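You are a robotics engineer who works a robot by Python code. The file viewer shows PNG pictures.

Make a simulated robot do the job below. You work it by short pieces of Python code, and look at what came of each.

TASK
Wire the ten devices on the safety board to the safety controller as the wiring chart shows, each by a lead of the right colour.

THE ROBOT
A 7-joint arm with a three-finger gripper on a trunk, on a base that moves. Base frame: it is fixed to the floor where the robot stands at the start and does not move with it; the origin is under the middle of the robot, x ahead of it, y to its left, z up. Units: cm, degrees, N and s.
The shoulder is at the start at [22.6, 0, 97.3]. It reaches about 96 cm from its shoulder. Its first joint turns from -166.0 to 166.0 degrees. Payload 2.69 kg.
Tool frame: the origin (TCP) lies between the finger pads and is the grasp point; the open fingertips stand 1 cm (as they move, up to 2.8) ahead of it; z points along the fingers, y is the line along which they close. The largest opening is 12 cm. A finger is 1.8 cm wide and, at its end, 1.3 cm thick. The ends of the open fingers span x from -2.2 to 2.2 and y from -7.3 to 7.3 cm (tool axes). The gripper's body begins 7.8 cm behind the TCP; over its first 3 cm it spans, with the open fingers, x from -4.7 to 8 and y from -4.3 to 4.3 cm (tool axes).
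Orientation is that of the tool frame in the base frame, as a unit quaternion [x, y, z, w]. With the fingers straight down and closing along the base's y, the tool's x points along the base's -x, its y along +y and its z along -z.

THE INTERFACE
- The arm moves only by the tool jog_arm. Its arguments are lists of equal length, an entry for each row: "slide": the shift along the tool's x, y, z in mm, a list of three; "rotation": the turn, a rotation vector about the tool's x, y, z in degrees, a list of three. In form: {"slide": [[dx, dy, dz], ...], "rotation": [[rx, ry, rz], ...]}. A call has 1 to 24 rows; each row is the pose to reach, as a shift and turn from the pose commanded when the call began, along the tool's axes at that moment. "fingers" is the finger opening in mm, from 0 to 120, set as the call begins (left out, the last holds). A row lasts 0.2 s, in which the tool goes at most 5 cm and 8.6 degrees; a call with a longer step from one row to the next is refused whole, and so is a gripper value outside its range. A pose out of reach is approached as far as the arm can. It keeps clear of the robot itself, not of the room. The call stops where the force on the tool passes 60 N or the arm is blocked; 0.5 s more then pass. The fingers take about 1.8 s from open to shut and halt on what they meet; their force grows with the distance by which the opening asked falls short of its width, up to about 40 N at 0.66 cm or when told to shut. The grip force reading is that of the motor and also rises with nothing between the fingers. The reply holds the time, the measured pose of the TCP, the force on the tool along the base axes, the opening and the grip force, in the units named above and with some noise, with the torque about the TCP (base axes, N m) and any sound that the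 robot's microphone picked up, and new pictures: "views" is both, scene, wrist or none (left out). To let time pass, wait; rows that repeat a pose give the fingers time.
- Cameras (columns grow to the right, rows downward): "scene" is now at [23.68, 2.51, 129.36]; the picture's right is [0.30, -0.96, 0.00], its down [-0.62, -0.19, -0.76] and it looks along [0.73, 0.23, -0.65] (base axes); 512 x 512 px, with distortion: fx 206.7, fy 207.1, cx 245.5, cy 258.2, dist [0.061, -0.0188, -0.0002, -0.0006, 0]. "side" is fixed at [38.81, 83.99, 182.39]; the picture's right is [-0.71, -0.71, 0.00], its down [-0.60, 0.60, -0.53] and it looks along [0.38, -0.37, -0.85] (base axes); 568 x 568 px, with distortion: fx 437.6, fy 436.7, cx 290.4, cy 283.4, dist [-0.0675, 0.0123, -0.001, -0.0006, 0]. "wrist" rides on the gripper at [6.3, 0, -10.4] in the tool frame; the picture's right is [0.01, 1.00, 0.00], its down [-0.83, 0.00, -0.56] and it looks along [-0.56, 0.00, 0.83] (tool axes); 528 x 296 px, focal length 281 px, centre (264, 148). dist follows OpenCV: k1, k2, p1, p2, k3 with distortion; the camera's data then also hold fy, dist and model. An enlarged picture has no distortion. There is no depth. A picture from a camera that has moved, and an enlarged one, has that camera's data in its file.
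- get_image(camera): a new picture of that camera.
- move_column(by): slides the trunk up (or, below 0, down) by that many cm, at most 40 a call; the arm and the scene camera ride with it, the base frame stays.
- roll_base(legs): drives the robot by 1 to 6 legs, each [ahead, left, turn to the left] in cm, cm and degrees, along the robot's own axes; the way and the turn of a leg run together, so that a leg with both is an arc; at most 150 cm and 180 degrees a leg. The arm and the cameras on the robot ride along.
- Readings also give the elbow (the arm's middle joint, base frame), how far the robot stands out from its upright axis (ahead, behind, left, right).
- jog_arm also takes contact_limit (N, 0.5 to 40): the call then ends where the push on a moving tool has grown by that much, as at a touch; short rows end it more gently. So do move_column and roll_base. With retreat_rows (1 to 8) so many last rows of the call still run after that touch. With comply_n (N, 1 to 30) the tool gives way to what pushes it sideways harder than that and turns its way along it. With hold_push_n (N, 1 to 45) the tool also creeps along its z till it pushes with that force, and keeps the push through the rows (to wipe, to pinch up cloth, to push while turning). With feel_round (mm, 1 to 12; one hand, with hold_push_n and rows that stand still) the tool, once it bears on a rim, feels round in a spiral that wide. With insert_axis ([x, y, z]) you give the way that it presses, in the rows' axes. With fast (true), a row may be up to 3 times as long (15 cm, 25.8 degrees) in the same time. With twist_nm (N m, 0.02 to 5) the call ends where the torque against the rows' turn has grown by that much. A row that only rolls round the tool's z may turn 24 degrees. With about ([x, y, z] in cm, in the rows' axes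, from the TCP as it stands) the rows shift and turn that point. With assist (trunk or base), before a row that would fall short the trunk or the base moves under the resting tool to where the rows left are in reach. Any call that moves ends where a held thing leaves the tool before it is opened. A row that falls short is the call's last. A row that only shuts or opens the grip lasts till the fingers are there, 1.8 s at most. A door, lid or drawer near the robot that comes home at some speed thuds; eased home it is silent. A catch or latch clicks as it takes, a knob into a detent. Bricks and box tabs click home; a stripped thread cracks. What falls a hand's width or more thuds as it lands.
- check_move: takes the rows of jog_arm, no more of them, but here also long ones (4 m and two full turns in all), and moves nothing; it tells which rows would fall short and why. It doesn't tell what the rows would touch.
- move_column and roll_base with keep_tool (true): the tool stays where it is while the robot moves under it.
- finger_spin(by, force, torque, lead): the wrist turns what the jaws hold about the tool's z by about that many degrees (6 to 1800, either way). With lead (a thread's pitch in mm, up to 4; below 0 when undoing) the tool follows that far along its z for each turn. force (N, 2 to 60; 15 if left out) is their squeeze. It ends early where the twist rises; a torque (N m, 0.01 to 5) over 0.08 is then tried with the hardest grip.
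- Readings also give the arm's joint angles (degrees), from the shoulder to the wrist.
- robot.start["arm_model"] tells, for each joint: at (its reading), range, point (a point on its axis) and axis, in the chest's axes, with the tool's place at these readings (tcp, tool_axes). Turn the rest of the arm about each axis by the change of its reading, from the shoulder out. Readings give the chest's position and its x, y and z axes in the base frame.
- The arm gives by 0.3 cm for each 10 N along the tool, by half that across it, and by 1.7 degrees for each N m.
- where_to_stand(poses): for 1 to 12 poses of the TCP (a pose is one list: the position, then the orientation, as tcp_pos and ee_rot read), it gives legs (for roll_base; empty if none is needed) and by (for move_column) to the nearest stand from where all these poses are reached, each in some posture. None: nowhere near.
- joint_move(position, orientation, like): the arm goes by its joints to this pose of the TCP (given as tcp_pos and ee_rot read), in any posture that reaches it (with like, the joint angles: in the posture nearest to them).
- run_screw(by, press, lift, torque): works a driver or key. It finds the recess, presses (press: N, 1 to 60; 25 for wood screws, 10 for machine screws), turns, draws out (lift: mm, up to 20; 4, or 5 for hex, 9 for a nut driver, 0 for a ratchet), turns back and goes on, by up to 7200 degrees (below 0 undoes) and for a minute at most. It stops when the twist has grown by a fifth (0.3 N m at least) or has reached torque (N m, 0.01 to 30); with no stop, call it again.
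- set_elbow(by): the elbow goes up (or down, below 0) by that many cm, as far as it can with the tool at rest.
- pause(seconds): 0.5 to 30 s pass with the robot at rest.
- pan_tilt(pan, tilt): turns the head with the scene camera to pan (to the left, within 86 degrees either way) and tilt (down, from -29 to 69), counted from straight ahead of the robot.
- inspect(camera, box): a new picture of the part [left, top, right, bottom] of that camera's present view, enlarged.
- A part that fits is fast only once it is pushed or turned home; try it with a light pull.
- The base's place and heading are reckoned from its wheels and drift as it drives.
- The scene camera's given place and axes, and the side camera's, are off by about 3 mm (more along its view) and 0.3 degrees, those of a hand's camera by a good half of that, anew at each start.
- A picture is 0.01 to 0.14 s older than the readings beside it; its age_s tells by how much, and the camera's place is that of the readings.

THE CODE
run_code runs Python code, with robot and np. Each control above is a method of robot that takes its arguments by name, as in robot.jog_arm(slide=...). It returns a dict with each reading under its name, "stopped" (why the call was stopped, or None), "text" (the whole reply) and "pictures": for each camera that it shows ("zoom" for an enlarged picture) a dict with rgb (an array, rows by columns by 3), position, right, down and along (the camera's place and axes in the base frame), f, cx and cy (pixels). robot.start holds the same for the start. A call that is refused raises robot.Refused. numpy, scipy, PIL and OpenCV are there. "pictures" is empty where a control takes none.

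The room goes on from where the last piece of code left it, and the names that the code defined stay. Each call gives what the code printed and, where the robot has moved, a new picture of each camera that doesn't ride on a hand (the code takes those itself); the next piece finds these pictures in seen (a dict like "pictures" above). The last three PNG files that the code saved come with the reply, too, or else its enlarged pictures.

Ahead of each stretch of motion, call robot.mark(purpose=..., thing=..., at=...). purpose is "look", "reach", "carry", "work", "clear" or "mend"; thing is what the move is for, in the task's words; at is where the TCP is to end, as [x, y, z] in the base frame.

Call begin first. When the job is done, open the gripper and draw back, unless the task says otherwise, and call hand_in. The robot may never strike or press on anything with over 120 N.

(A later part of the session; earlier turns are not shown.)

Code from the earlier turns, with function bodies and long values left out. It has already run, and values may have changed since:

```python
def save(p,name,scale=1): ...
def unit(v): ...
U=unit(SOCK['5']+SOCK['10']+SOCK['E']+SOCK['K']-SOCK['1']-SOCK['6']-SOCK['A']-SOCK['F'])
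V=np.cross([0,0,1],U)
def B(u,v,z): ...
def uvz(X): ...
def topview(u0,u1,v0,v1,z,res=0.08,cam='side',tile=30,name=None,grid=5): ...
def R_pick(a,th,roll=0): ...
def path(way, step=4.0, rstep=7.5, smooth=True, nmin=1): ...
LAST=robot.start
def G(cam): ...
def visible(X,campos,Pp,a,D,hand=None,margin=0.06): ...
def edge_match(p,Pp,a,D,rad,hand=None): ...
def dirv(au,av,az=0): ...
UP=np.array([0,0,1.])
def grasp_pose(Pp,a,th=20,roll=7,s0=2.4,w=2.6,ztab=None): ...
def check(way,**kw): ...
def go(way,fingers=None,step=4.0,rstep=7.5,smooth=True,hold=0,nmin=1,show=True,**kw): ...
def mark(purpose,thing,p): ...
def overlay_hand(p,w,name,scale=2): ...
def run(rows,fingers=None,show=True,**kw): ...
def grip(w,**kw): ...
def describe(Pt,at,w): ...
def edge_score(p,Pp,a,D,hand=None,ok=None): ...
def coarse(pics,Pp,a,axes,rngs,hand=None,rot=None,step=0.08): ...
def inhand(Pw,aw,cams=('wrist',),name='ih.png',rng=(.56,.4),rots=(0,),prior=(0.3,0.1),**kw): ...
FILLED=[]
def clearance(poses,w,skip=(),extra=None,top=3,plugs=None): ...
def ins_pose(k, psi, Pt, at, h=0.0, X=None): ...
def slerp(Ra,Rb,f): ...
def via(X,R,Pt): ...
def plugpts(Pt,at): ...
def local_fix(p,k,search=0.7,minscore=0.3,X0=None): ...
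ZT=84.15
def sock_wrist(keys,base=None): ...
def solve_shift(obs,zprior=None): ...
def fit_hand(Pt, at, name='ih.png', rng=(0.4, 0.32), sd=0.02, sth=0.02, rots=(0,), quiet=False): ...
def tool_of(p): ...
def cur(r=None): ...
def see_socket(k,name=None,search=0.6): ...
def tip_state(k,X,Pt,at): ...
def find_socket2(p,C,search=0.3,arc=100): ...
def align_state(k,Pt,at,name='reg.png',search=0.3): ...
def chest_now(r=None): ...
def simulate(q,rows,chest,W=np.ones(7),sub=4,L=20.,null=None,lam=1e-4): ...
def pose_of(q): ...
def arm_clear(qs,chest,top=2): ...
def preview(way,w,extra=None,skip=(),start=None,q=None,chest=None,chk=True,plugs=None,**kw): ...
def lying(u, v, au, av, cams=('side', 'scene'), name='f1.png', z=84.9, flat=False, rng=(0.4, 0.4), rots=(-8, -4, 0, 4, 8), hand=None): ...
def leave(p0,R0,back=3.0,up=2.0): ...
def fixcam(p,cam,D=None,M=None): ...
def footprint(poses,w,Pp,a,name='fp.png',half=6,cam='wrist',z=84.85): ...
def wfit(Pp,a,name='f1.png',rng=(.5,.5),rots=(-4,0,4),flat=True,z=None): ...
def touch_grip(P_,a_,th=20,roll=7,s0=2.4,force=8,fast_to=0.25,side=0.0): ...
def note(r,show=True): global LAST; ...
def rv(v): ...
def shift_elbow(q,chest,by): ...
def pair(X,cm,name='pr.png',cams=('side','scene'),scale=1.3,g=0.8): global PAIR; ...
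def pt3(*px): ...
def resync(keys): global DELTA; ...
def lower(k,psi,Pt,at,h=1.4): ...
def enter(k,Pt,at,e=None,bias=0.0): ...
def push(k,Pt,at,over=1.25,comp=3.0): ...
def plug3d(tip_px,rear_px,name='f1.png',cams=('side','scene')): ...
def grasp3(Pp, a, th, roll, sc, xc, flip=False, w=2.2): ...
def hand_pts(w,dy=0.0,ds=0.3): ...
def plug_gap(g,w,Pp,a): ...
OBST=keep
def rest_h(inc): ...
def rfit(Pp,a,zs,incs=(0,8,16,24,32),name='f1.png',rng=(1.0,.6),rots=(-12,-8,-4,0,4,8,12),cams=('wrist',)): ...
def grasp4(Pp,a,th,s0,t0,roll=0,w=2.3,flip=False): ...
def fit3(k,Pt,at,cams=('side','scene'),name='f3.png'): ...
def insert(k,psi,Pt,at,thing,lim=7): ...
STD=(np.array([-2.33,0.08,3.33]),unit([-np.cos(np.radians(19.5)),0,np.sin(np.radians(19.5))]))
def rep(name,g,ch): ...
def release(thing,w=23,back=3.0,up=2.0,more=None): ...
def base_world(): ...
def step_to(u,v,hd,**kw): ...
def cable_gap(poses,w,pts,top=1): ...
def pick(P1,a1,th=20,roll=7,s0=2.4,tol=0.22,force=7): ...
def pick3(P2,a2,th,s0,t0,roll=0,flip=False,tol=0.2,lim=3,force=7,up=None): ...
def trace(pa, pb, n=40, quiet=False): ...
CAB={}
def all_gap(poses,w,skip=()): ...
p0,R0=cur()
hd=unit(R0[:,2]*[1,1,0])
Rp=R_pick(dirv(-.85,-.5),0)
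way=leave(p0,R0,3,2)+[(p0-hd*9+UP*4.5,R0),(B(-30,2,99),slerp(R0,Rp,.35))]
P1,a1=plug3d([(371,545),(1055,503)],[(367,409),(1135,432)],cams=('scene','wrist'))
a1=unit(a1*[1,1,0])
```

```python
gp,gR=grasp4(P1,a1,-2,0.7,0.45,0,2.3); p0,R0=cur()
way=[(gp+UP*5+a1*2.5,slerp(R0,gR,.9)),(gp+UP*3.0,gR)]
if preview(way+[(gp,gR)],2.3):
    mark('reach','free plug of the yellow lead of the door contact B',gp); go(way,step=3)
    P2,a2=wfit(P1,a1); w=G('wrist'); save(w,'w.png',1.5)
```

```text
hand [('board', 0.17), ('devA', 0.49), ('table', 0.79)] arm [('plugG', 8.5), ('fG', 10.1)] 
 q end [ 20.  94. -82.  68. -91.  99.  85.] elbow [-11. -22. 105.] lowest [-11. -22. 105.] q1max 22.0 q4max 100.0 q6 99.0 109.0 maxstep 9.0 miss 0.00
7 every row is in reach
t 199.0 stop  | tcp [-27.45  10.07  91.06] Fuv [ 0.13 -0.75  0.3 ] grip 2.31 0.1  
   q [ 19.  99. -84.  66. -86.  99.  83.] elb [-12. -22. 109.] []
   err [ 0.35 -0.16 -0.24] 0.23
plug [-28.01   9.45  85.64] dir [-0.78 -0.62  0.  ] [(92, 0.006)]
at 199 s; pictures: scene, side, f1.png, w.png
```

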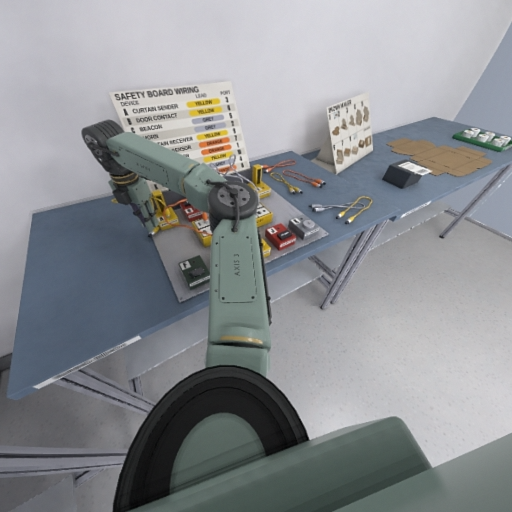

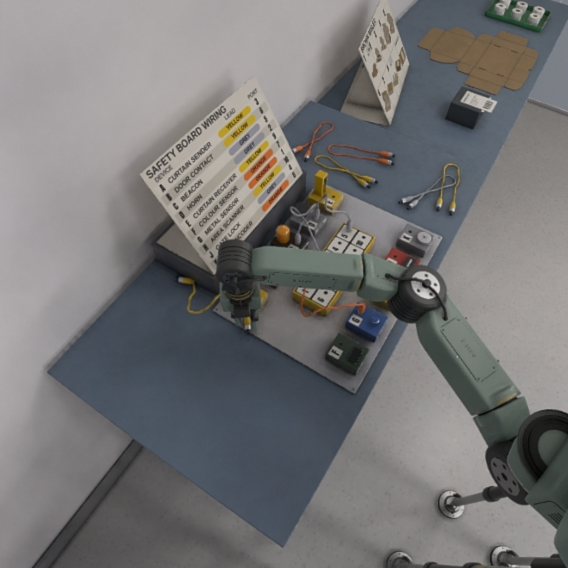

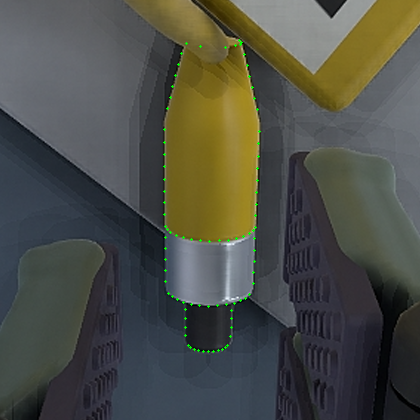

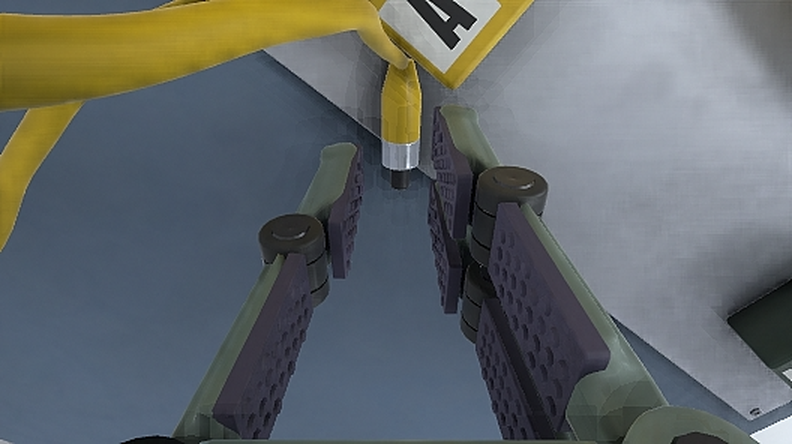

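```python
gp,gR=grasp4(P2,a2,-2,0.7,0.42,0,2.3)
r=go([(gp+UP*2,gR),(gp,gR)],step=0.5,rstep=3,contact_limit=3)
if not r['stopped']:
    grip(11); Pt,at=gR.T@(P2-gp),gR.T@a2
    an=dirv(-.97,-.25); Rn=grasp4(P2,an,-2,0.7,0.42)[1]; tgt=B(-35,4.5,P2[2]-0.6); p0,R0=cur(); dp=p0-gp
    mark('carry','free yellow plug of B, away from the corner of A',tgt-Rn@Pt)
    way=[via(P2+a2*1.5+UP*0.5+dp,R0,Pt),via(tgt+UP*0.9+dp-an*0.5,Rn,Pt),via(tgt+dp+UP*0.03,Rn,Pt)]
    go(way,step=1.2,rstep=5)
    grip(25)
    P3,a3=wfit(tgt,an,rng=(.9,.6),rots=(-10,-5,0,5,10),flat=False); w=G('wrist'); save(w,'w.png',1.5)
```

```text
t 200.8 stop  | tcp [-27.45   9.68  87.86] Fuv [-0.22  0.36  0.1 ] grip 2.31 0.0  
   q [ 20.  97. -86.  69. -88.  97.  85.] elb [-11. -22. 107.] []
   err [-0.05 -0.03  0.06] 0.55
t 202.2 stop  | tcp [-27.48   9.69  87.87] Fuv [-0.51  0.02  0.1 ] grip 1.54 20.6  
   q [ 20.  97. -86.  69. -88.  97.  85.] elb [-11. -22. 107.] []
t 204.3 stop  | tcp [-34.12   4.34  87.27] Fuv [-0.15  0.24 -0.7 ] grip 1.54 20.4  
   q [ 21.  97. -86.  83. -85.  96. 123.] elb [-11. -22. 107.] []
   err [0.12 0.12 0.02] 0.17
t 204.8 stop  | tcp [-34.11   4.34  87.26] Fuv [1.4 0.7 0.3] grip 2.43 0.0  
   q [ 21.  97. -86.  83. -85.  96. 123.] elb [-11. -22. 107.] []
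plug [-34.62   4.45  85.04] dir [-0.96 -0.28  0.  ] [(96, 0.005)]
at 205 s; pictures: scene, side, f1.png, w.png
```

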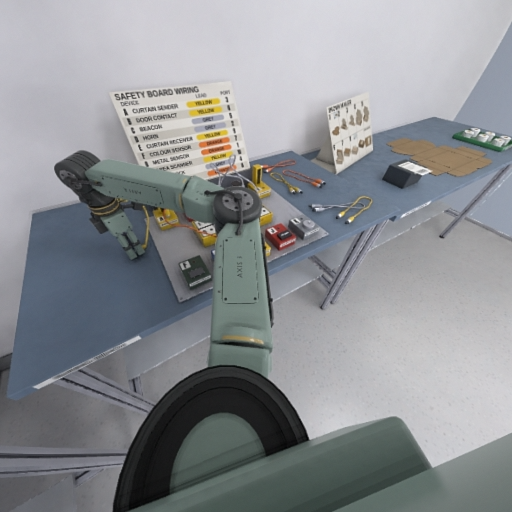

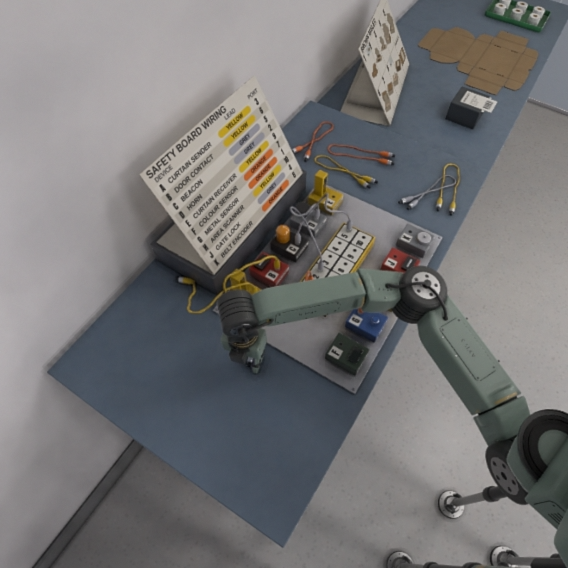

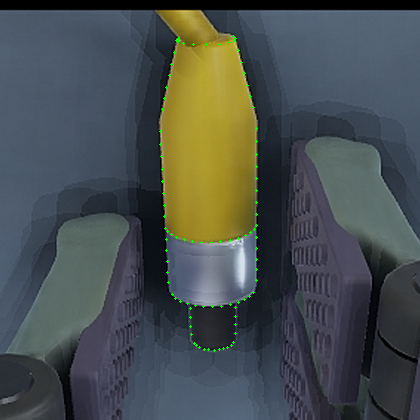

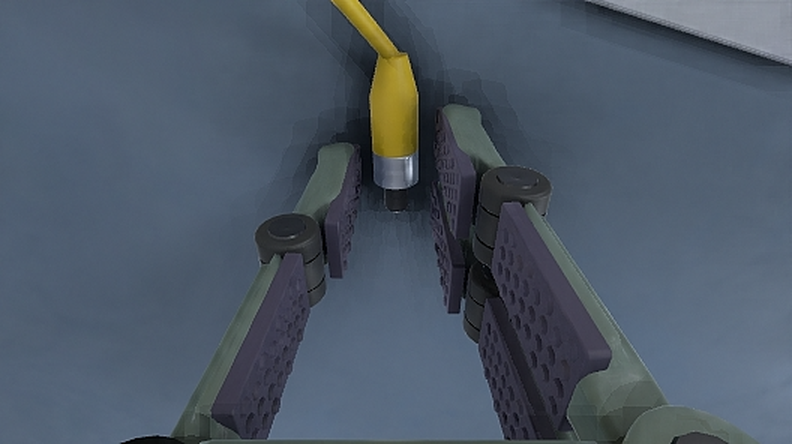

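```python
a3=unit(a3*[1,1,0]); gp,gR=grasp_pose(P3,a3,19,7,2.4,2.45); print(clearance([(gp,gR)],2.45,skip=('table',)),all_gap([(gp,gR)],2.45))
mark('reach','free plug of the yellow lead of the door contact B',gp)
p0,R0=cur()
go([((p0+gp)/2+UP*0.75,slerp(R0,gR,.5)),(gp+UP*0.55,gR)],step=0.8,rstep=5,show=False)
P4,a4=wfit(P3,a3)
Pt,at=pick(P4,a4,19)
ip,iR=ins_pose('6',45,Pt,at); p0,R0=cur(); R1=ins_pose('6',-10,Pt,at)[1]
way=[(p0+UP*3,R0),via(B(-31,4,97),slerp(R0,R1,0.3),Pt),via(B(-22,1,105),slerp(R0,R1,0.8),Pt),via(B(-12,-2,105),slerp(R1,iR,.6),Pt),via(B(-9.3,-3.3,98),iR,Pt),(ip+UP*3.2,iR)]
preview(way+[(ip,iR)],1.5); print(all_gap(path([(p0,R0)]+way+[(ip,iR)]),1.5))
```

```text
[('plugA', 1.38), ('board', 1.43), ('fA', 3.77)] [(1.7, 'Y1', [9.0, -3.3, -10.7]), (7.0, 'G1', [3.1, 11.6, -13.5])]
plug [-34.57   4.39  84.98] dir [-0.96 -0.28  0.  ] [(88, 0.004)]
touch: True at [ 0.19 -0.06 -0.06] F [0.2, -0.2, 0.4]
plug [-34.69   4.44  84.96] dir [-0.96 -0.28  0.  ] [(87, 0.005)]
in hand: shoulder [-2.24 -0.02  3.29] theta 18.9 yaw -0.1 s0 2.31 t0 0.17
t 209.8 stop  | tcp [-31.61   5.47  87.25] Fuv [ 0.17 -0.14  0.1 ] grip 1.53 27.8  
   q [ 21.  91. -80.  66. -73. 101. 108.] elb [-10. -22. 104.] []
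in hand: shoulder [-2.24  0.02  3.28] theta 18.5 yaw -0.9 s0 2.32 t0 0.10
   n 86 med 0.007
 hand [('ctrl', 0.22), ('fH', 0.99), ('plug1', 1.95)] arm [('fJ', 5.5), ('devJ', 6.1)] 
 q end [ 79.  59. -68. 105. -67.  64. -48.] elbow [  3. -53.  85.] lowest [  3. -53.  85.] q1max 82.0 q4max 130.0 q6 47.0 103.0 maxstep 18.0 miss 0.00
24 every row is in reach
[(2.6, 'G1', [3.2, 3.4, 5.0]), (3.2, 'Y1', [9.9, -4.2, -7.7])]
at 210 s; pictures: scene, side, f1.png, ih.png
```

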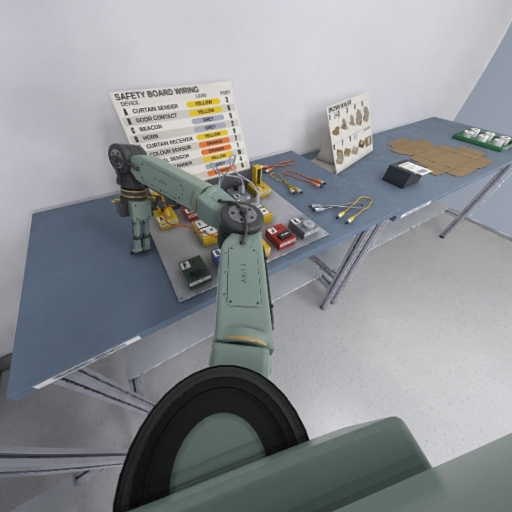

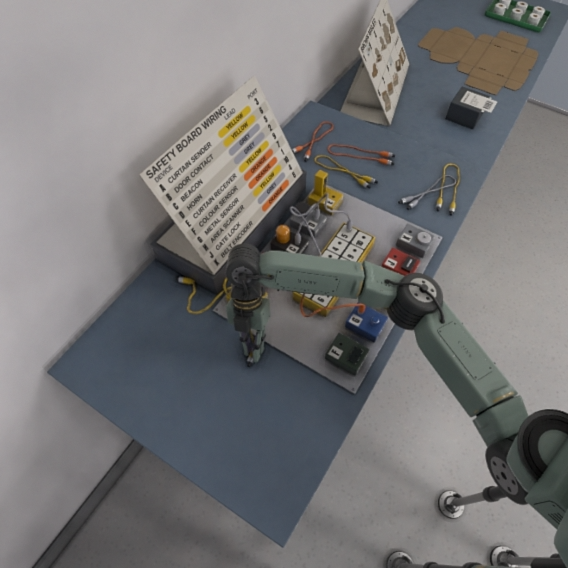

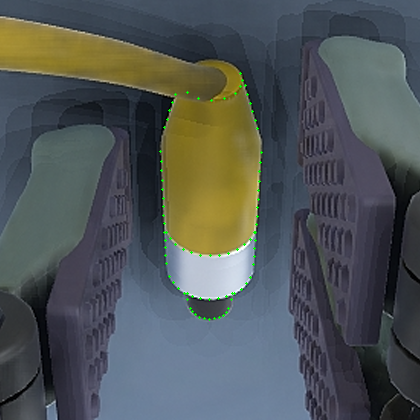

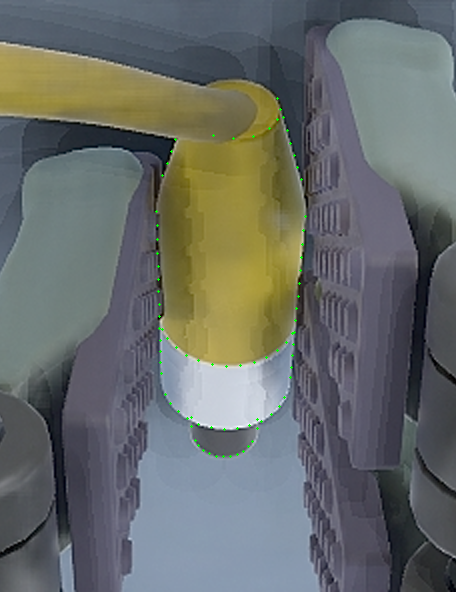

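```python
mark('carry','yellow lead of the door contact B to port 6',ip)
go(way,step=3.2,rstep=7.5)
Pt,at=fit_hand(Pt,at,sd=0.03)
resync(['6','7','3','F'])
pair(B(-15,6,96),19)
```

```text
t 212.9 stop  | tcp [-22.31  -0.26 108.7 ] Fuv [-0.45 -0.61  0.6 ] grip 1.53 28.1  
   q [  53.  108.  -65.  122. -112.   87.   84.] elb [  1. -38. 115.] []
t 215.7 stop  | tcp [-8.8  -4.16 95.07] Fuv [ 0.77 -1.11  0.  ] grip 1.53 28.2  
   q [ 77.  60. -63. 105. -67.  66. -44.] elb [  3. -52.  86.] []
   err [-0.05 -0.32  0.01] 0.4
in hand: shoulder [-2.28  0.02  3.28] theta 18.0 yaw -1.0 s0 2.36 t0 0.10
   n 92 med 0.009
   6 [ 0.12 -0.02] 0.77
   7 [-0.6   0.15] 0.08
   3 [ 0.12 -0.03] 0.77
   F [ 0.12 -0.03] 0.71
   shift [ 0.12 -0.03 -0.  ]
at 216 s; pictures: scene, side, ih.png, pr.png
```

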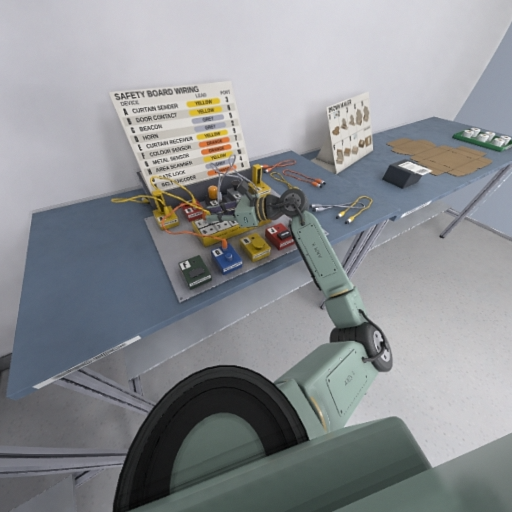

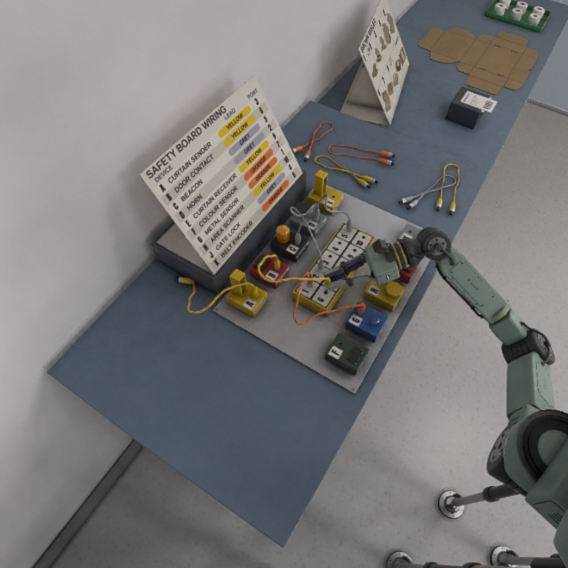

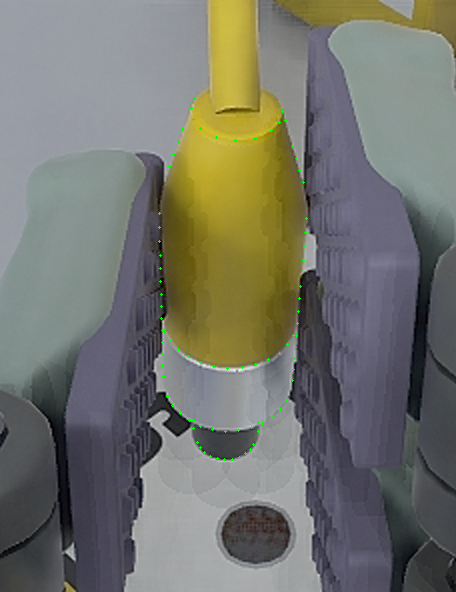

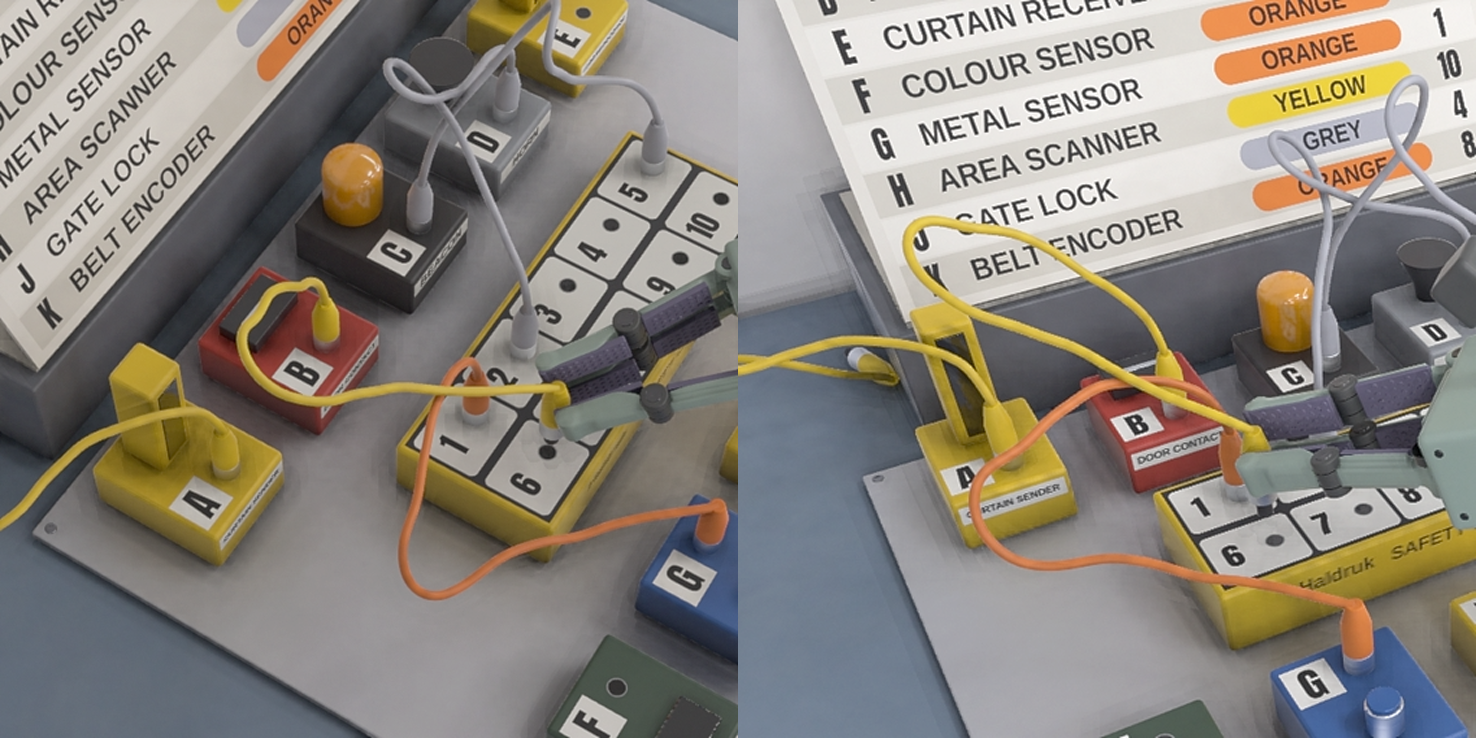

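```python
Pt6,at6=fit3('6',Pt,at,name=None)
if np.linalg.norm(Pt6-Pt)<0.25: Pt,at=(Pt6+Pt)/2,unit(at6+at)
print(insert('6',45,Pt,at,'yellow lead of the door contact B into port 6'))
pair(B(-22,10,94),21)
```

```text
side socket 6 off [-0.01 -0.01] score 0.83
   scene socket 6 off [-0.05  0.06] score 0.56
plug [-10.7   -2.55  91.98] dir [-0.01 -0.01 -1.  ] [(92, 0.012), (65, 0.016), (48, 0.02)]
in hand: shoulder [-2.25  0.01  3.23] theta 18.4 yaw -0.9 s0 2.32 t0 0.15
t 218.9 stop stopped in row 13: the force on the tool changed by as much as was ask | tcp [-8.46 -3.87 92.49] Fuv [-1.47 -2.73 -0.1 ] grip 1.53 28.1  
   q [ 78.  57. -65. 104. -68.  67. -48.] elb [  2. -52.  84.] []
   shoulder - socket [0.07 0.03 0.43]
t 221.7 stop  | tcp [-8.52 -3.96 91.87] Fuv [-0.89 -4.21 -3.9 ] grip 1.53 28.2 HEARD snap 
   q [ 78.  57. -65. 104. -69.  67. -48.] elb [  2. -52.  84.] []
   shoulder - socket [ 0.05 -0.06 -0.19] lean [ 0.25 -0.42]
True
at 222 s; pictures: scene, side, pr.png
```

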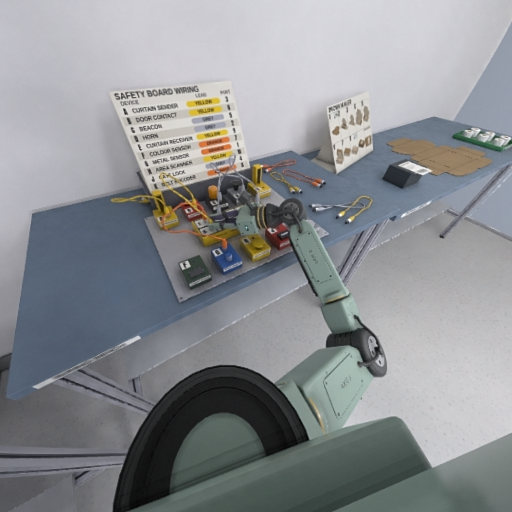

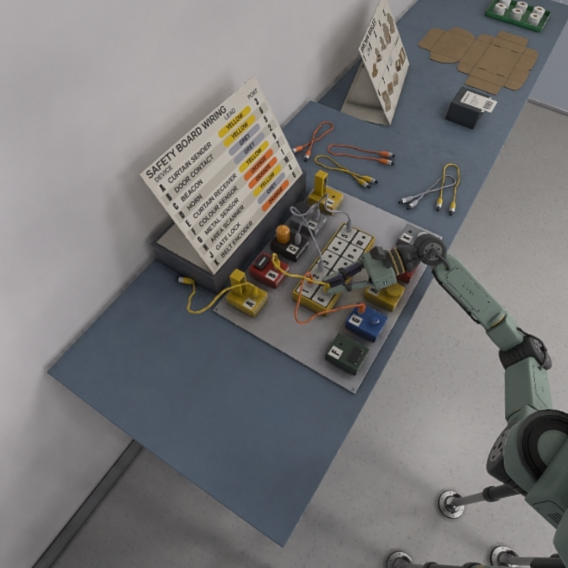

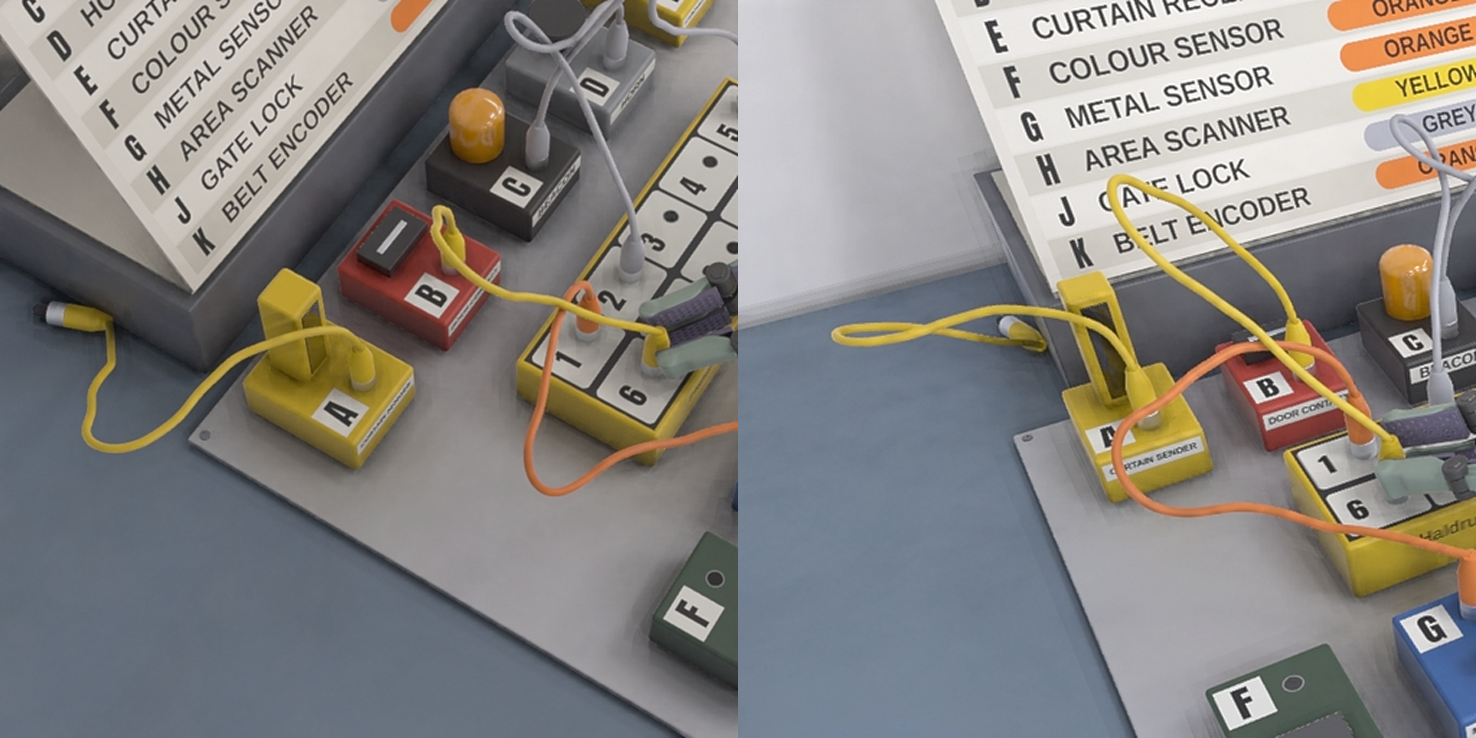

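```python
names=['G','Z','ZA','save','pair','pt3','plug3d','trace','topview','register','resync','lying','wfit','rfit','fit_hand','fit3','describe','footprint','cur','go','run','grip','mark','preview','clearance','all_gap','path','via','slerp','dirv','rotm','R_pick','R_ins','leave','release','step_to','chest_of','report','rep','grasp_pose','grasp4','pick','pick3','touch_grip','ins_pose','insert']
print(FILLED, list(CAB.keys()))
print(STD)
print(cur())
```

```text
G (cam)
Z (cam, box)
ZA (cam, X, cm, base=None)
save (p, name, scale=1)
pair (X, cm, name='pr.png', cams=('side', 'scene'), scale=1.3, g=0.8)
pt3 (*px)
plug3d (tip_px, rear_px, name='f1.png', cams=('side', 'scene'))
trace (pa, pb, n=40, quiet=False)
topview (u0, u1, v0, v1, z, res=0.08, cam='side', tile=30, name=None, grid=5)
register (keys, cams=('scene',), search=0.7, minscore=0.35, apply=True, fixz=False)
resync (keys)
lying (u, v, au, av, cams=('side', 'scene'), name='f1.png', z=84.9, flat=False, rng=(0.4, 0.4), rots=(-8, -4, 0, 4, 8), hand=None)
wfit (Pp, a, name='f1.png', rng=(0.5, 0.5), rots=(-4, 0, 4), flat=True, z=None)
rfit (Pp, a, zs, incs=(0, 8, 16, 24, 32), name='f1.png', rng=(1.0, 0.6), rots=(-12, -8, -4, 0, 4, 8, 12), cams=('wrist',))
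fit_hand (Pt, at, name='ih.png', rng=(0.4, 0.32), sd=0.02, sth=0.02, rots=(0,), quiet=False)
fit3 (k, Pt, at, cams=('side', 'scene'), name='f3.png')
describe (Pt, at, w)
footprint (poses, w, Pp, a, name='fp.png', half=6, cam='wrist', z=84.85)
cur (r=None)
go (way, fingers=None, step=4.0, rstep=7.5, smooth=True, hold=0, nmin=1, show=True, **kw)
run (rows, fingers=None, show=True, **kw)
grip (w, **kw)
mark (purpose, thing, p)
preview (way, w, extra=None, skip=(), start=None, q=None, chest=None, chk=True, plugs=None, **kw)
clearance (poses, w, skip=(), extra=None, top=3, plugs=None)
all_gap (poses, w, skip=())
path (way, step=4.0, rstep=7.5, smooth=True, nmin=1)
via (X, R, Pt)
slerp (Ra, Rb, f)
dirv (au, av, az=0)
rotm (a, t)
R_pick (a, th, roll=0)
R_ins (psi, th)
leave (p0, R0, back=3.0, up=2.0)
step_to (u, v, hd, **kw)
chest_of (u, v, hd=12.9, z=103.3)
report (name, p, R, chest)
rep (name, g, ch)
grasp_pose (Pp, a, th=20, roll=7, s0=2.4, w=2.6, ztab=None)
grasp4 (Pp, a, th, s0, t0, roll=0, w=2.3, flip=False)
pick (P1, a1, th=20, roll=7, s0=2.4, tol=0.22, force=7)
pick3 (P2, a2, th, s0, t0, roll=0, flip=False, tol=0.2, lim=3, force=7, up=None)
touch_grip (P_, a_, th=20, roll=7, s0=2.4, force=8, fast_to=0.25, side=0.0)
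ins_pose (k, psi, Pt, at, h=0.0, X=None)
insert (k, psi, Pt, at, thing, lim=7)
['A', 'C', '5', '2', 'D', '1', 'G', 'B', '6'] ['G1', 'D2', 'C5', 'Y1']
(array([-2.33,  0.08,  3.33]), array([-0.94,  0.  ,  0.33]))
(array([71.11, 36.23, 91.83]), array([[ 0.15,  0.86,  0.5 ],
       [ 0.28, -0.52,  0.81],
       [ 0.95,  0.01, -0.32]]))
at 222 s; pictures: none, as the robot has not moved
```

```python
print(OBST)
pair(B(-18,12,95),24)
topview(-50,0,-10,42,84.9,res=0.06,name='tv.png');
```

```text
{'ctrl': ('b', (-14.6, -4.9, 84), (12.4, 4.9, 88.83)), 'board': ('b', (-28, -20.4, 84), (26, 20.4, 84.77)), 'table': ('b', (-63, -23.2, 80), (60, 45, 84.15)), 'chartbase': ('b', (-23.6, 22, 84), (22, 45, 91)), 'chart': ('b', (-22, 23.5, 90), (21, 45, 130)), 'devA': ('b', (np.float64(-24.273820268503123), 10.2, 84), (np.float64(-17.873820268503124), 18.4, 88.21)), 'fA': ('b', (np.float64(-22.24382026850312), 15.2, 88), (np.float64(-19.843820268503123), 17.6, 95.6)), 'devB': ('b', (np.float64(-14.294603485209741), 10.2, 84), (np.float64(-7.894603485209742), 18.4, 88.21)), 'fB': ('b', (np.float64(-13.26460348520974), 15, 88), (np.float64(-8.864603485209742), 17.7, 89.3)), 'devC': ('b', (np.float64(-4.32759449503029), 10.2, 84), (np.float64(2.0724055049697103), 18.4, 88.21)), 'fC': ('c', (-1.0, 16.35), 1.7, 92.2), 'devD': ('b', (np.float64(5.649261130939185), 10.2, 84), (np.float64(12.049261130939186), 18.4, 88.21)), 'fD': ('c', (8.9, 16.32), 1.97, 91.15), 'devE': ('b', (np.float64(15.61399144573031), 10.2, 84), (np.float64(22.01399144573031), 18.4, 88.21)), 'fE': ('b', (np.float64(17.64399144573031), 15.2, 88), (np.float64(20.04399144573031), 17.6, 95.6)), 'devF': ('b', (np.float64(-24.27421830861549), -18.4, 84), (np.float64(-17.874218308615493), -10.2, 88.21)), 'fF': ('b', (np.float64(-23.24421830861549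), -17.7, 88), (np.float64(-18.844218308615492), -15, 88.5)), 'devG': ('b', (np.float64(-14.298654557762678), -18.4, 84), (np.float64(-7.898654557762678), -10.2, 88.21)), 'fG': ('c', (-11.05, -16.35), 1.0, 89.55), 'devH': ('b', (np.float64(-4.331327631132302), -18.4, 84), (np.float64(2.068672368867699), -10.2, 88.21)), 'fH': ('c', (np.float64(-1.1013276311323013), -16.35), 2.05, 90.2), 'devJ': ('b', (np.float64(5.635601194135897), -18.4, 84), (np.float64(12.035601194135896), -10.2, 88.21)), 'fJ': ('b', (np.float64(6.665601194135898), -17.7, 88), (np.float64(11.065601194135898), -15.05, 89.25)), 'devK': ('b', (np.float64(15.617904355985221), -18.4, 84), (np.float64(22.01790435598522), -10.2, 88.21)), 'fK': ('c', (np.float64(18.84790435598522), -16.35), 2.0, 89.45), 'pinK': ('c', (np.float64(18.84790435598522), -16.35), 0.3, 90.2)}
at 222 s; pictures: pr.png, tv.png
```

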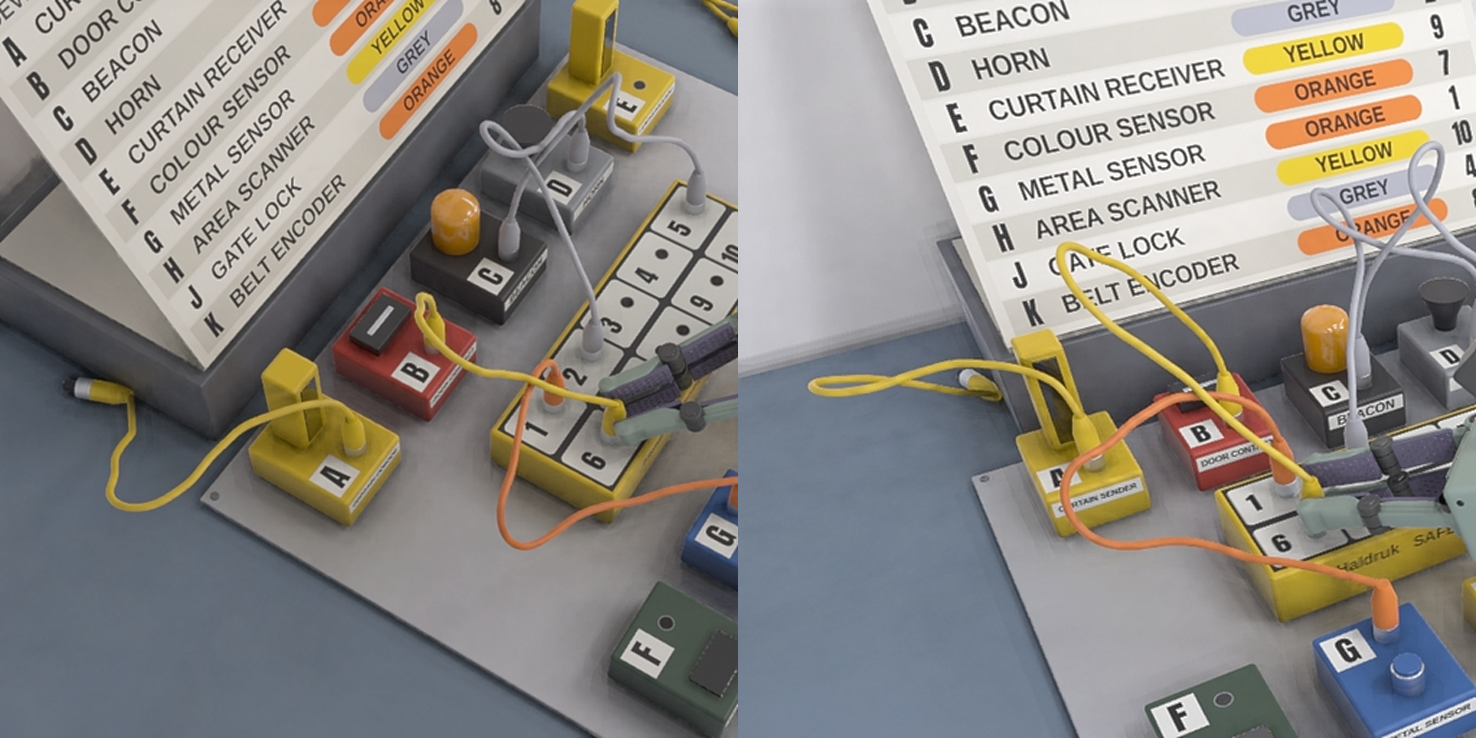

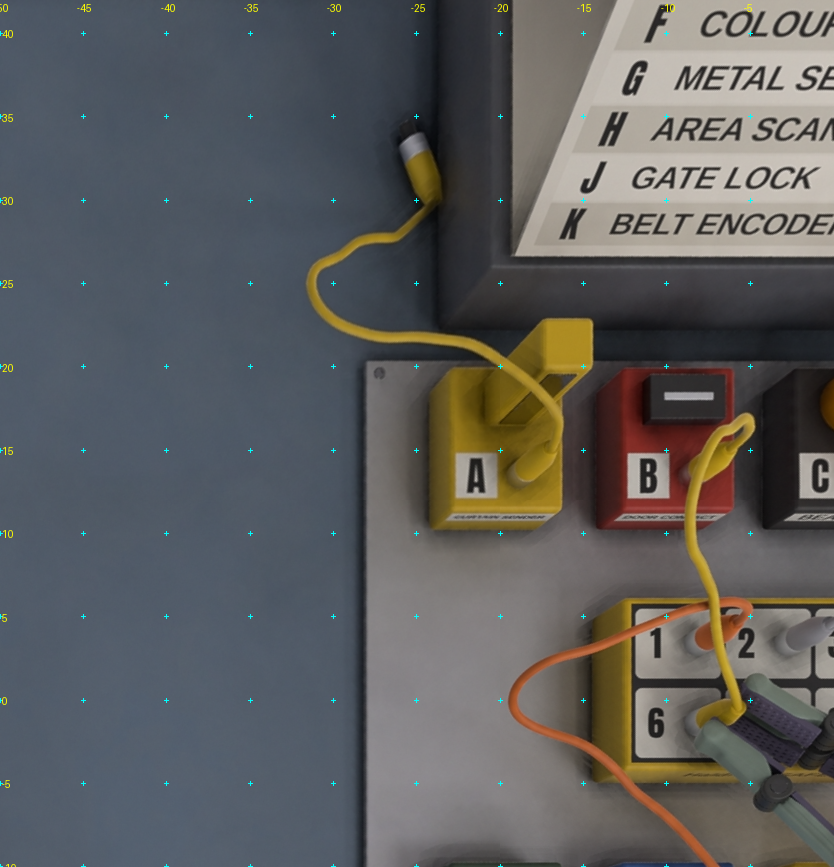

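```python
CAB['B6']=trace([(433,325),(432,305),(425,296),(418,312),(440,350),(470,370),(520,378),(570,390),(615,405)],[(1225,378),(1215,345),(1170,300),(1120,265),(1075,245),(1062,260),(1075,295),(1130,345),(1200,395),(1260,440),(1315,480)])
CAB['G1']=trace([(555,378),(548,362),(530,380),(515,440),(503,510),(520,545),(560,535),(610,505),(680,488),(735,485)],[(1278,445),(1260,410),(1210,397),(1140,415),(1085,460),(1066,500),(1090,540),(1170,542),(1250,558),(1330,572),(1385,585)])
CAB['Y1']=trace([(350,415),(330,402),(290,408),(240,430),(200,478),(160,503),(125,507),(110,490),(118,455),(132,430),(130,398)],[(1082,418),(1065,388),(1020,370),(960,364),(915,373),(860,389),(825,394),(812,386),(840,376),(890,378),(950,390),(998,397)])
for k in ['B6','G1','Y1']: print(k,[tuple(uvz(y).round(1).tolist()) for y in CAB[k][::3]])
pair(B(-27,27,87),10)
```

```text
len 38.6 [(-10, 12, 92), (-11, 12, 96), (-13, 11, 99), (-15, 9, 102), (-18, 8, 105), (-19, 5, 104), (-18, 4, 101), (-15, 3, 98), (-13, 3, 95), (-11, 0, 93)]
len 36.4 [(-11, 2, 93), (-13, 2, 96), (-16, 2, 98), (-19, 0, 98), (-23, -1, 97), (-24, -3, 95), (-21, -5, 94), (-18, -6, 93), (-14, -7, 92), (-12, -10, 92)]
len 35.8 [(-20, 13, 92), (-22, 14, 95), (-25, 16, 96), (-29, 16, 96), (-32, 17, 95), (-34, 20, 95), (-32, 22, 93), (-30, 24, 91), (-28, 26, 89), (-26, 28, 87)]
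B6 [(-10.5, 12.1, 92.0), (-10.9, 12.2, 94.9), (-12.2, 11.3, 97.4), (-13.7, 10.4, 99.8), (-15.4, 9.4, 102.1), (-17.2, 8.3, 104.1), (-19.1, 6.5, 105.0), (-19.2, 4.1, 103.5), (-17.6, 3.8, 101.1), (-15.9, 3.7, 98.7), (-14.0, 3.0, 96.4), (-12.3, 2.2, 94.2), (-10.8, 0.5, 92.7), (-10.2, -2.1, 92.7)]
G1 [(-10.6, 2.4, 93.4), (-11.9, 2.4, 95.8), (-14.2, 2.0, 97.3), (-16.8, 1.2, 98.1), (-19.3, 0.1, 98.5), (-21.8, -0.8, 97.8), (-23.7, -2.2, 96.4), (-23.0, -3.1, 94.1), (-20.8, -4.8, 94.3), (-18.3, -5.5, 93.4), (-15.9, -6.4, 92.2), (-13.8, -8.1, 91.8), (-12.3, -10.4, 92.4), (-10.6, -11.6, 91.6)]
Y1 [(-20.2, 12.6, 92.4), (-21.4, 13.4, 94.7), (-23.5, 14.9, 95.3), (-26.0, 16.1, 95.6), (-28.7, 16.3, 95.7), (-31.4, 16.5, 95.5), (-33.4, 18.1, 94.9), (-34.1, 20.5, 94.5), (-32.4, 22.4, 93.4), (-30.5, 23.7, 92.0), (-28.6, 24.8, 90.3), (-27.1, 26.3, 88.5), (-25.7, 27.9, 86.8), (-24.3, 29.5, 85.1)]
at 222 s; pictures: pr.png
```

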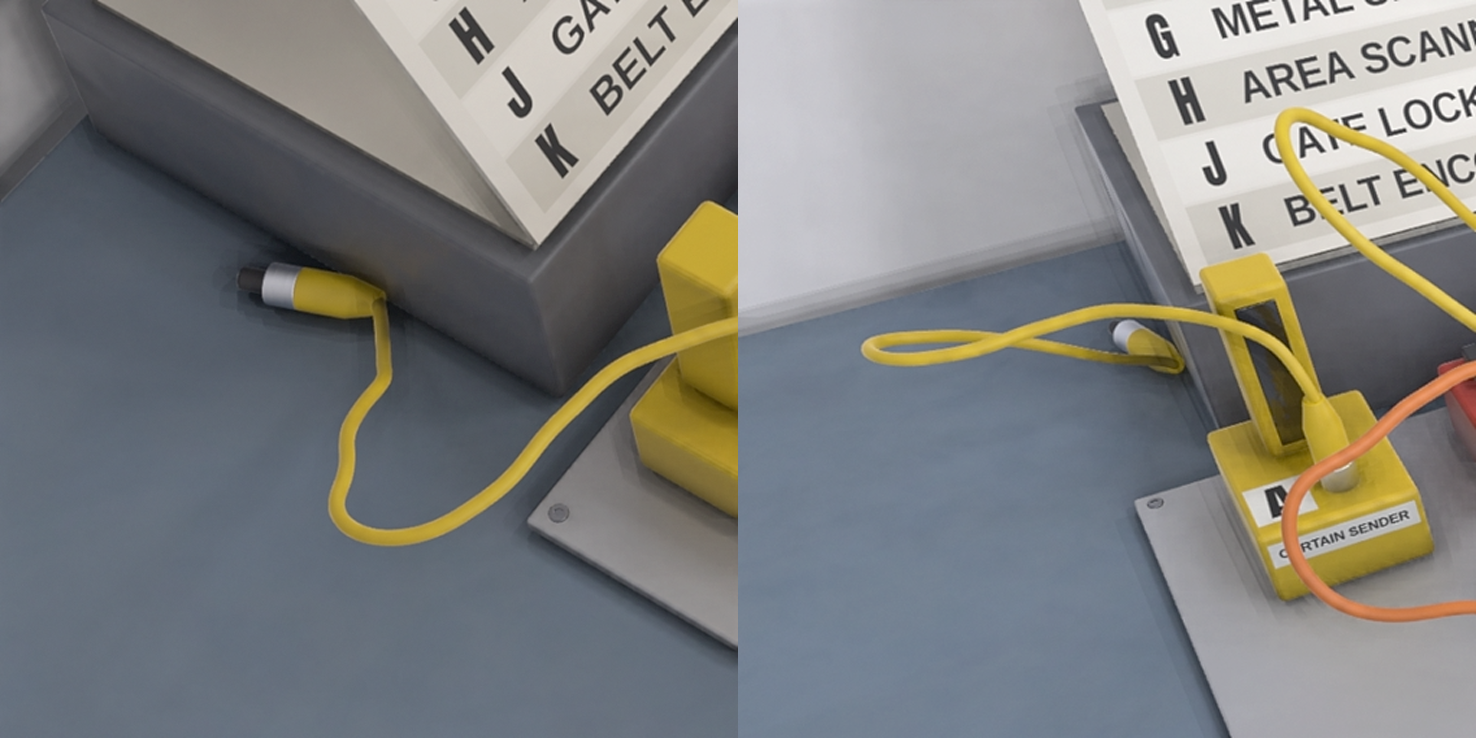

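```python
print([ (j['range']) for j in robot.start['arm_model']['joints']] if 'joints' in robot.start['arm_model'] else robot.start['arm_model'])
print(LAST['joint angles'])
ch=chest_now()
C=B(-29.4,24.3,91.1); t=dirv(.68,.42,-.6)
def pinchR(z,t,sgn=1):
    z=unit(z); y=unit(np.cross(t,z))*sgn; return np.c_[np.cross(y,z),y,z]
for zz in [(0,.5,-.87),(-.2,.5,-.85),(-.3,.45,-.85),(.2,.6,-.77)]:
    R=pinchR(dirv(*zz),t); print(zz,'x',(R[:,0]@np.c_[U,V,UP]).round(2),'y',(R[:,1]@np.c_[U,V,UP]).round(2))
    p=C-R[:,2]*0.3
    rep('pinch',(p,R),ch); print(clearance([(p,R)],3.0), cable_gap([(p,R)],3.0,CAB['Y1'][:24]))
for (u,v,au,av) in [(-30,27,.6,.8),(-31,22,.6,.8),(-31,18,.7,.7),(-32,15,.9,.4)]:
    rep('pick %s'%((u,v,au,av),),grasp_pose(B(u,v,84.9),dirv(au,av),20,7,2.4,2.6,ZT),ch)
for psi in (0,15,30,45):
    g=ins_pose('3',psi,*STD); rep('ins3 %d'%psi,g,ch); print(clearance([g],1.4),all_gap([g],1.4))
```

```text
{'at': [36.31, 114.09, -52.9, 105.01, -53.74, 115.16, -94.69], 'range': [[-164.0, 164.0], [-66.0, 124.0], [-147.0, 147.0], [2.0, 147.0], [-164.0, 164.0], [-115.0, 115.0], [-172.0, 172.0]], 'point': [[10.0, 0.0, 10.0], [10.0, 0.0, 0.0], [17.95, -5.84, 4.41], [37.45, -16.68, 16.63], [41.06, -7.41, 23.44], [42.87, 14.66, 33.87], [42.89, 14.66, 26.87]], 'axis': [[0.0, 0.0, -1.0], [-0.5921, -0.8058, 0.0], [0.7357, -0.5406, 0.4081], [-0.6195, -0.2933, 0.7281], [0.074, 0.9016, 0.4262], [-0.9966, 0.0828, -0.0022], [0.0023, 0.0009, -1.0]], 'slides': [False, False, False, False, False, False, False], 'tcp': [42.93, 14.68, 10.33], 'tool_axes': [[-1.0, 0.001, -0.0023], [0.001, 1.0, 0.0009], [0.0023, 0.0009, -1.0]]}
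[77.8, 57.1, -65.1, 103.9, -68.6, 67.1, -47.8]
(0, 0.5, -0.87) x [-1.   -0.08 -0.05] y [-0.1   0.86  0.5 ]
pinch | + [30, 40, 50, 60, 70, 80, 90, 100, 110, 120, 130, 140] [  14   97  -86   57 -101   71  -65] | - [30] [140] [ 14  97 -86  57  79 -71 115]
[('table', 3.35), ('chart', 3.4), ('fA', 3.7)] (np.float64(0.1), array([ 1.9, -4.5, -7.5]))
(-0.2, 0.5, -0.85) x [-0.98 -0.16  0.13] y [-0.07  0.85  0.52]
pinch | + [30, 40, 50, 60, 70, 80, 90, 100, 110, 120, 130, 140] [ 18  97 -86  57 -88  65 -72] | - [30] [140] [ 18  97 -86  57  92 -65 108]
[('chart', 1.82), ('fA', 2.23), ('table', 3.27)] (np.float64(-0.0), array([ 1.3, -4.5, -7.7]))
(-0.3, 0.45, -0.85) x [-0.95 -0.23  0.21] y [-0.1   0.86  0.49]
pinch | + [30, 40, 50, 60, 70, 80, 90, 100, 110, 120, 130, 140, 150] [ 17  97 -87  51 -79  65 -82] | - [40] [150] [ 16  93 -78  51  92 -70  99]
[('chart', 0.75), ('fA', 1.64), ('table', 3.27)] (np.float64(0.3), array([ 1.3, -4.8, -7.6]))
(0.2, 0.6, -0.77) x [-0.98  0.18 -0.11] y [0.07 0.78 0.62]
pinch | + [40, 50, 60, 70, 80, 90, 100, 110, 120] [  14  101  -95   67 -112   69  -38] | - [40] [120] [ 14 101 -95  67  68 -69 142]
[('chartbase', 2.94), ('table', 3.16), ('board', 4.08)] (np.float64(-0.1), array([ 1.4, -3.2, -7.9]))
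pick (-30, 27, 0.6, 0.8) | + [40, 50, 60, 70, 80, 90, 100, 110, 120, 130, 140, 150] [   0   92  -79   40 -112   83 -118] | - [40] [150] [  0  92 -79  40  68 -83  62]
pick (-31, 22, 0.6, 0.8) | + [30, 40, 50, 60, 70, 80, 90, 100, 110, 120] [  11  100  -95   62  -96   78 -104] | - [30] [120] [ 11 100 -95  62  84 -78  76]
pick (-31, 18, 0.7, 0.7) | + [40, 50, 60, 70, 80, 90, 100, 110, 120] [ 14 101 -94  73 -98  82 -89] | - [40] [120] [ 14 101 -94  73  82 -82  91]
pick (-32, 15, 0.9, 0.4) | + [40, 50, 60, 70, 80, 90, 100, 110, 120] [ 10 101 -94  71 -99  91 -67] | - [40] [120] [ 10 101 -94  71  81 -91 113]
ins3 0 | + [50, 80, 90, 100] [  87   88  -93  119 -133   24   43] | - [50] [100] [  87   97  -98  119   35  -18 -119]
[('ctrl', 0.33), ('fH', 1.89), ('plug2', 2.31)] [(2.9, 'D2', [1.9, -5.0, 2.0]), (6.2, 'G1', [-4.4, -10.5, -10.7])]
ins3 15 | + [50, 60, 70, 80, 90, 100] [ 86  96 -98 108 -46  13 -43] | - [50] [100] [ 86  96 -98 108 134 -13 137]
[('ctrl', 0.33), ('plug2', 2.27), ('devH', 2.45)] [(2.9, 'D2', [2.3, -4.8, 3.2]), (6.0, 'C5', [5.4, 8.1, -0.7])]
ins3 30 | + [40, 50, 60, 70, 80, 90, 100] [  80  103 -106   95    1   33  -90] | - [40] [100] [ 82  96 -99  95 163 -34 103]
[('ctrl', 0.33), ('plug2', 2.44), ('devJ', 2.78)] [(3.1, 'D2', [2.7, -4.3, 4.3]), (4.5, 'C5', [4.6, 7.6, -2.7])]
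ins3 45 | + [30, 40, 50, 60, 70, 80, 90, 100] [  73  101 -107   78    0   56  -94] | - [30] [100] [  67  112 -124   78 -156  -58   71]
[('ctrl', 0.33), ('plug5', 2.77), ('plug2', 2.81)] [(2.9, 'C5', [3.7, 6.6, -4.4]), (3.4, 'D2', [3.1, -3.4, 5.3])]
at 222 s; pictures: none, as the robot has not moved
```

```python
Y1=CAB['Y1']; res=[]
for i in (28,29,30,31,32):
    C=Y1[i]; t=unit(Y1[i+2]-Y1[i-2])
    for zu in (-.1,0,.1,.2,.3):
        for zv in (.2,.3,.4,.5):
            R=pinchR(dirv(zu,zv,-np.sqrt(1-zu**2-zv**2)),t); p=C-R[:,2]*0.4
            ps=[(p-R[:,2]*d,R) for d in (0,2,4,7)]
            c=clearance(ps,2.3); g=cable_gap(ps,2.3,Y1[:22])[0]
            res.append((round(min(c[0][1],g+0.8),2),i,zu,zv,c[0],round(float(g),1),round(np.degrees(np.arccos(t@R[:,2])))))
for r in sorted(res,reverse=True)[:12]: print(r)
```

```text
(np.float64(3.5), 28, 0.2, 0.2, ('chartbase', 3.82), 2.7, 38)
(np.float64(3.5), 28, 0.1, 0.2, ('chart', 3.89), 2.7, 44)
(np.float64(3.2), 28, 0.3, 0.2, ('chartbase', 3.53), 2.4, 33)
(3.17, 29, 0.1, 0.2, ('chart', 3.17), 2.5, 41)
(np.float64(3.1), 29, 0.2, 0.2, ('chartbase', 3.11), 2.3, 36)
(3.01, 28, 0, 0.2, ('chart', 3.01), 2.6, 49)
(2.81, 29, 0.3, 0.2, ('chartbase', 2.81), 2.2, 31)
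(np.float64(2.8), 28, 0, 0.3, ('chart', 3.45), 2.0, 47)
(np.float64(2.7), 28, 0.1, 0.3, ('table', 4.27), 1.9, 41)
(np.float64(2.6), 28, 0.2, 0.3, ('chartbase', 4.01), 1.8, 36)
(2.59, 30, 0.1, 0.2, ('chart', 2.59), 2.3, 39)
(2.51, 28, -0.1, 0.3, ('chart', 2.51), 1.9, 52)
at 222 s; pictures: none, as the robot has not moved
```

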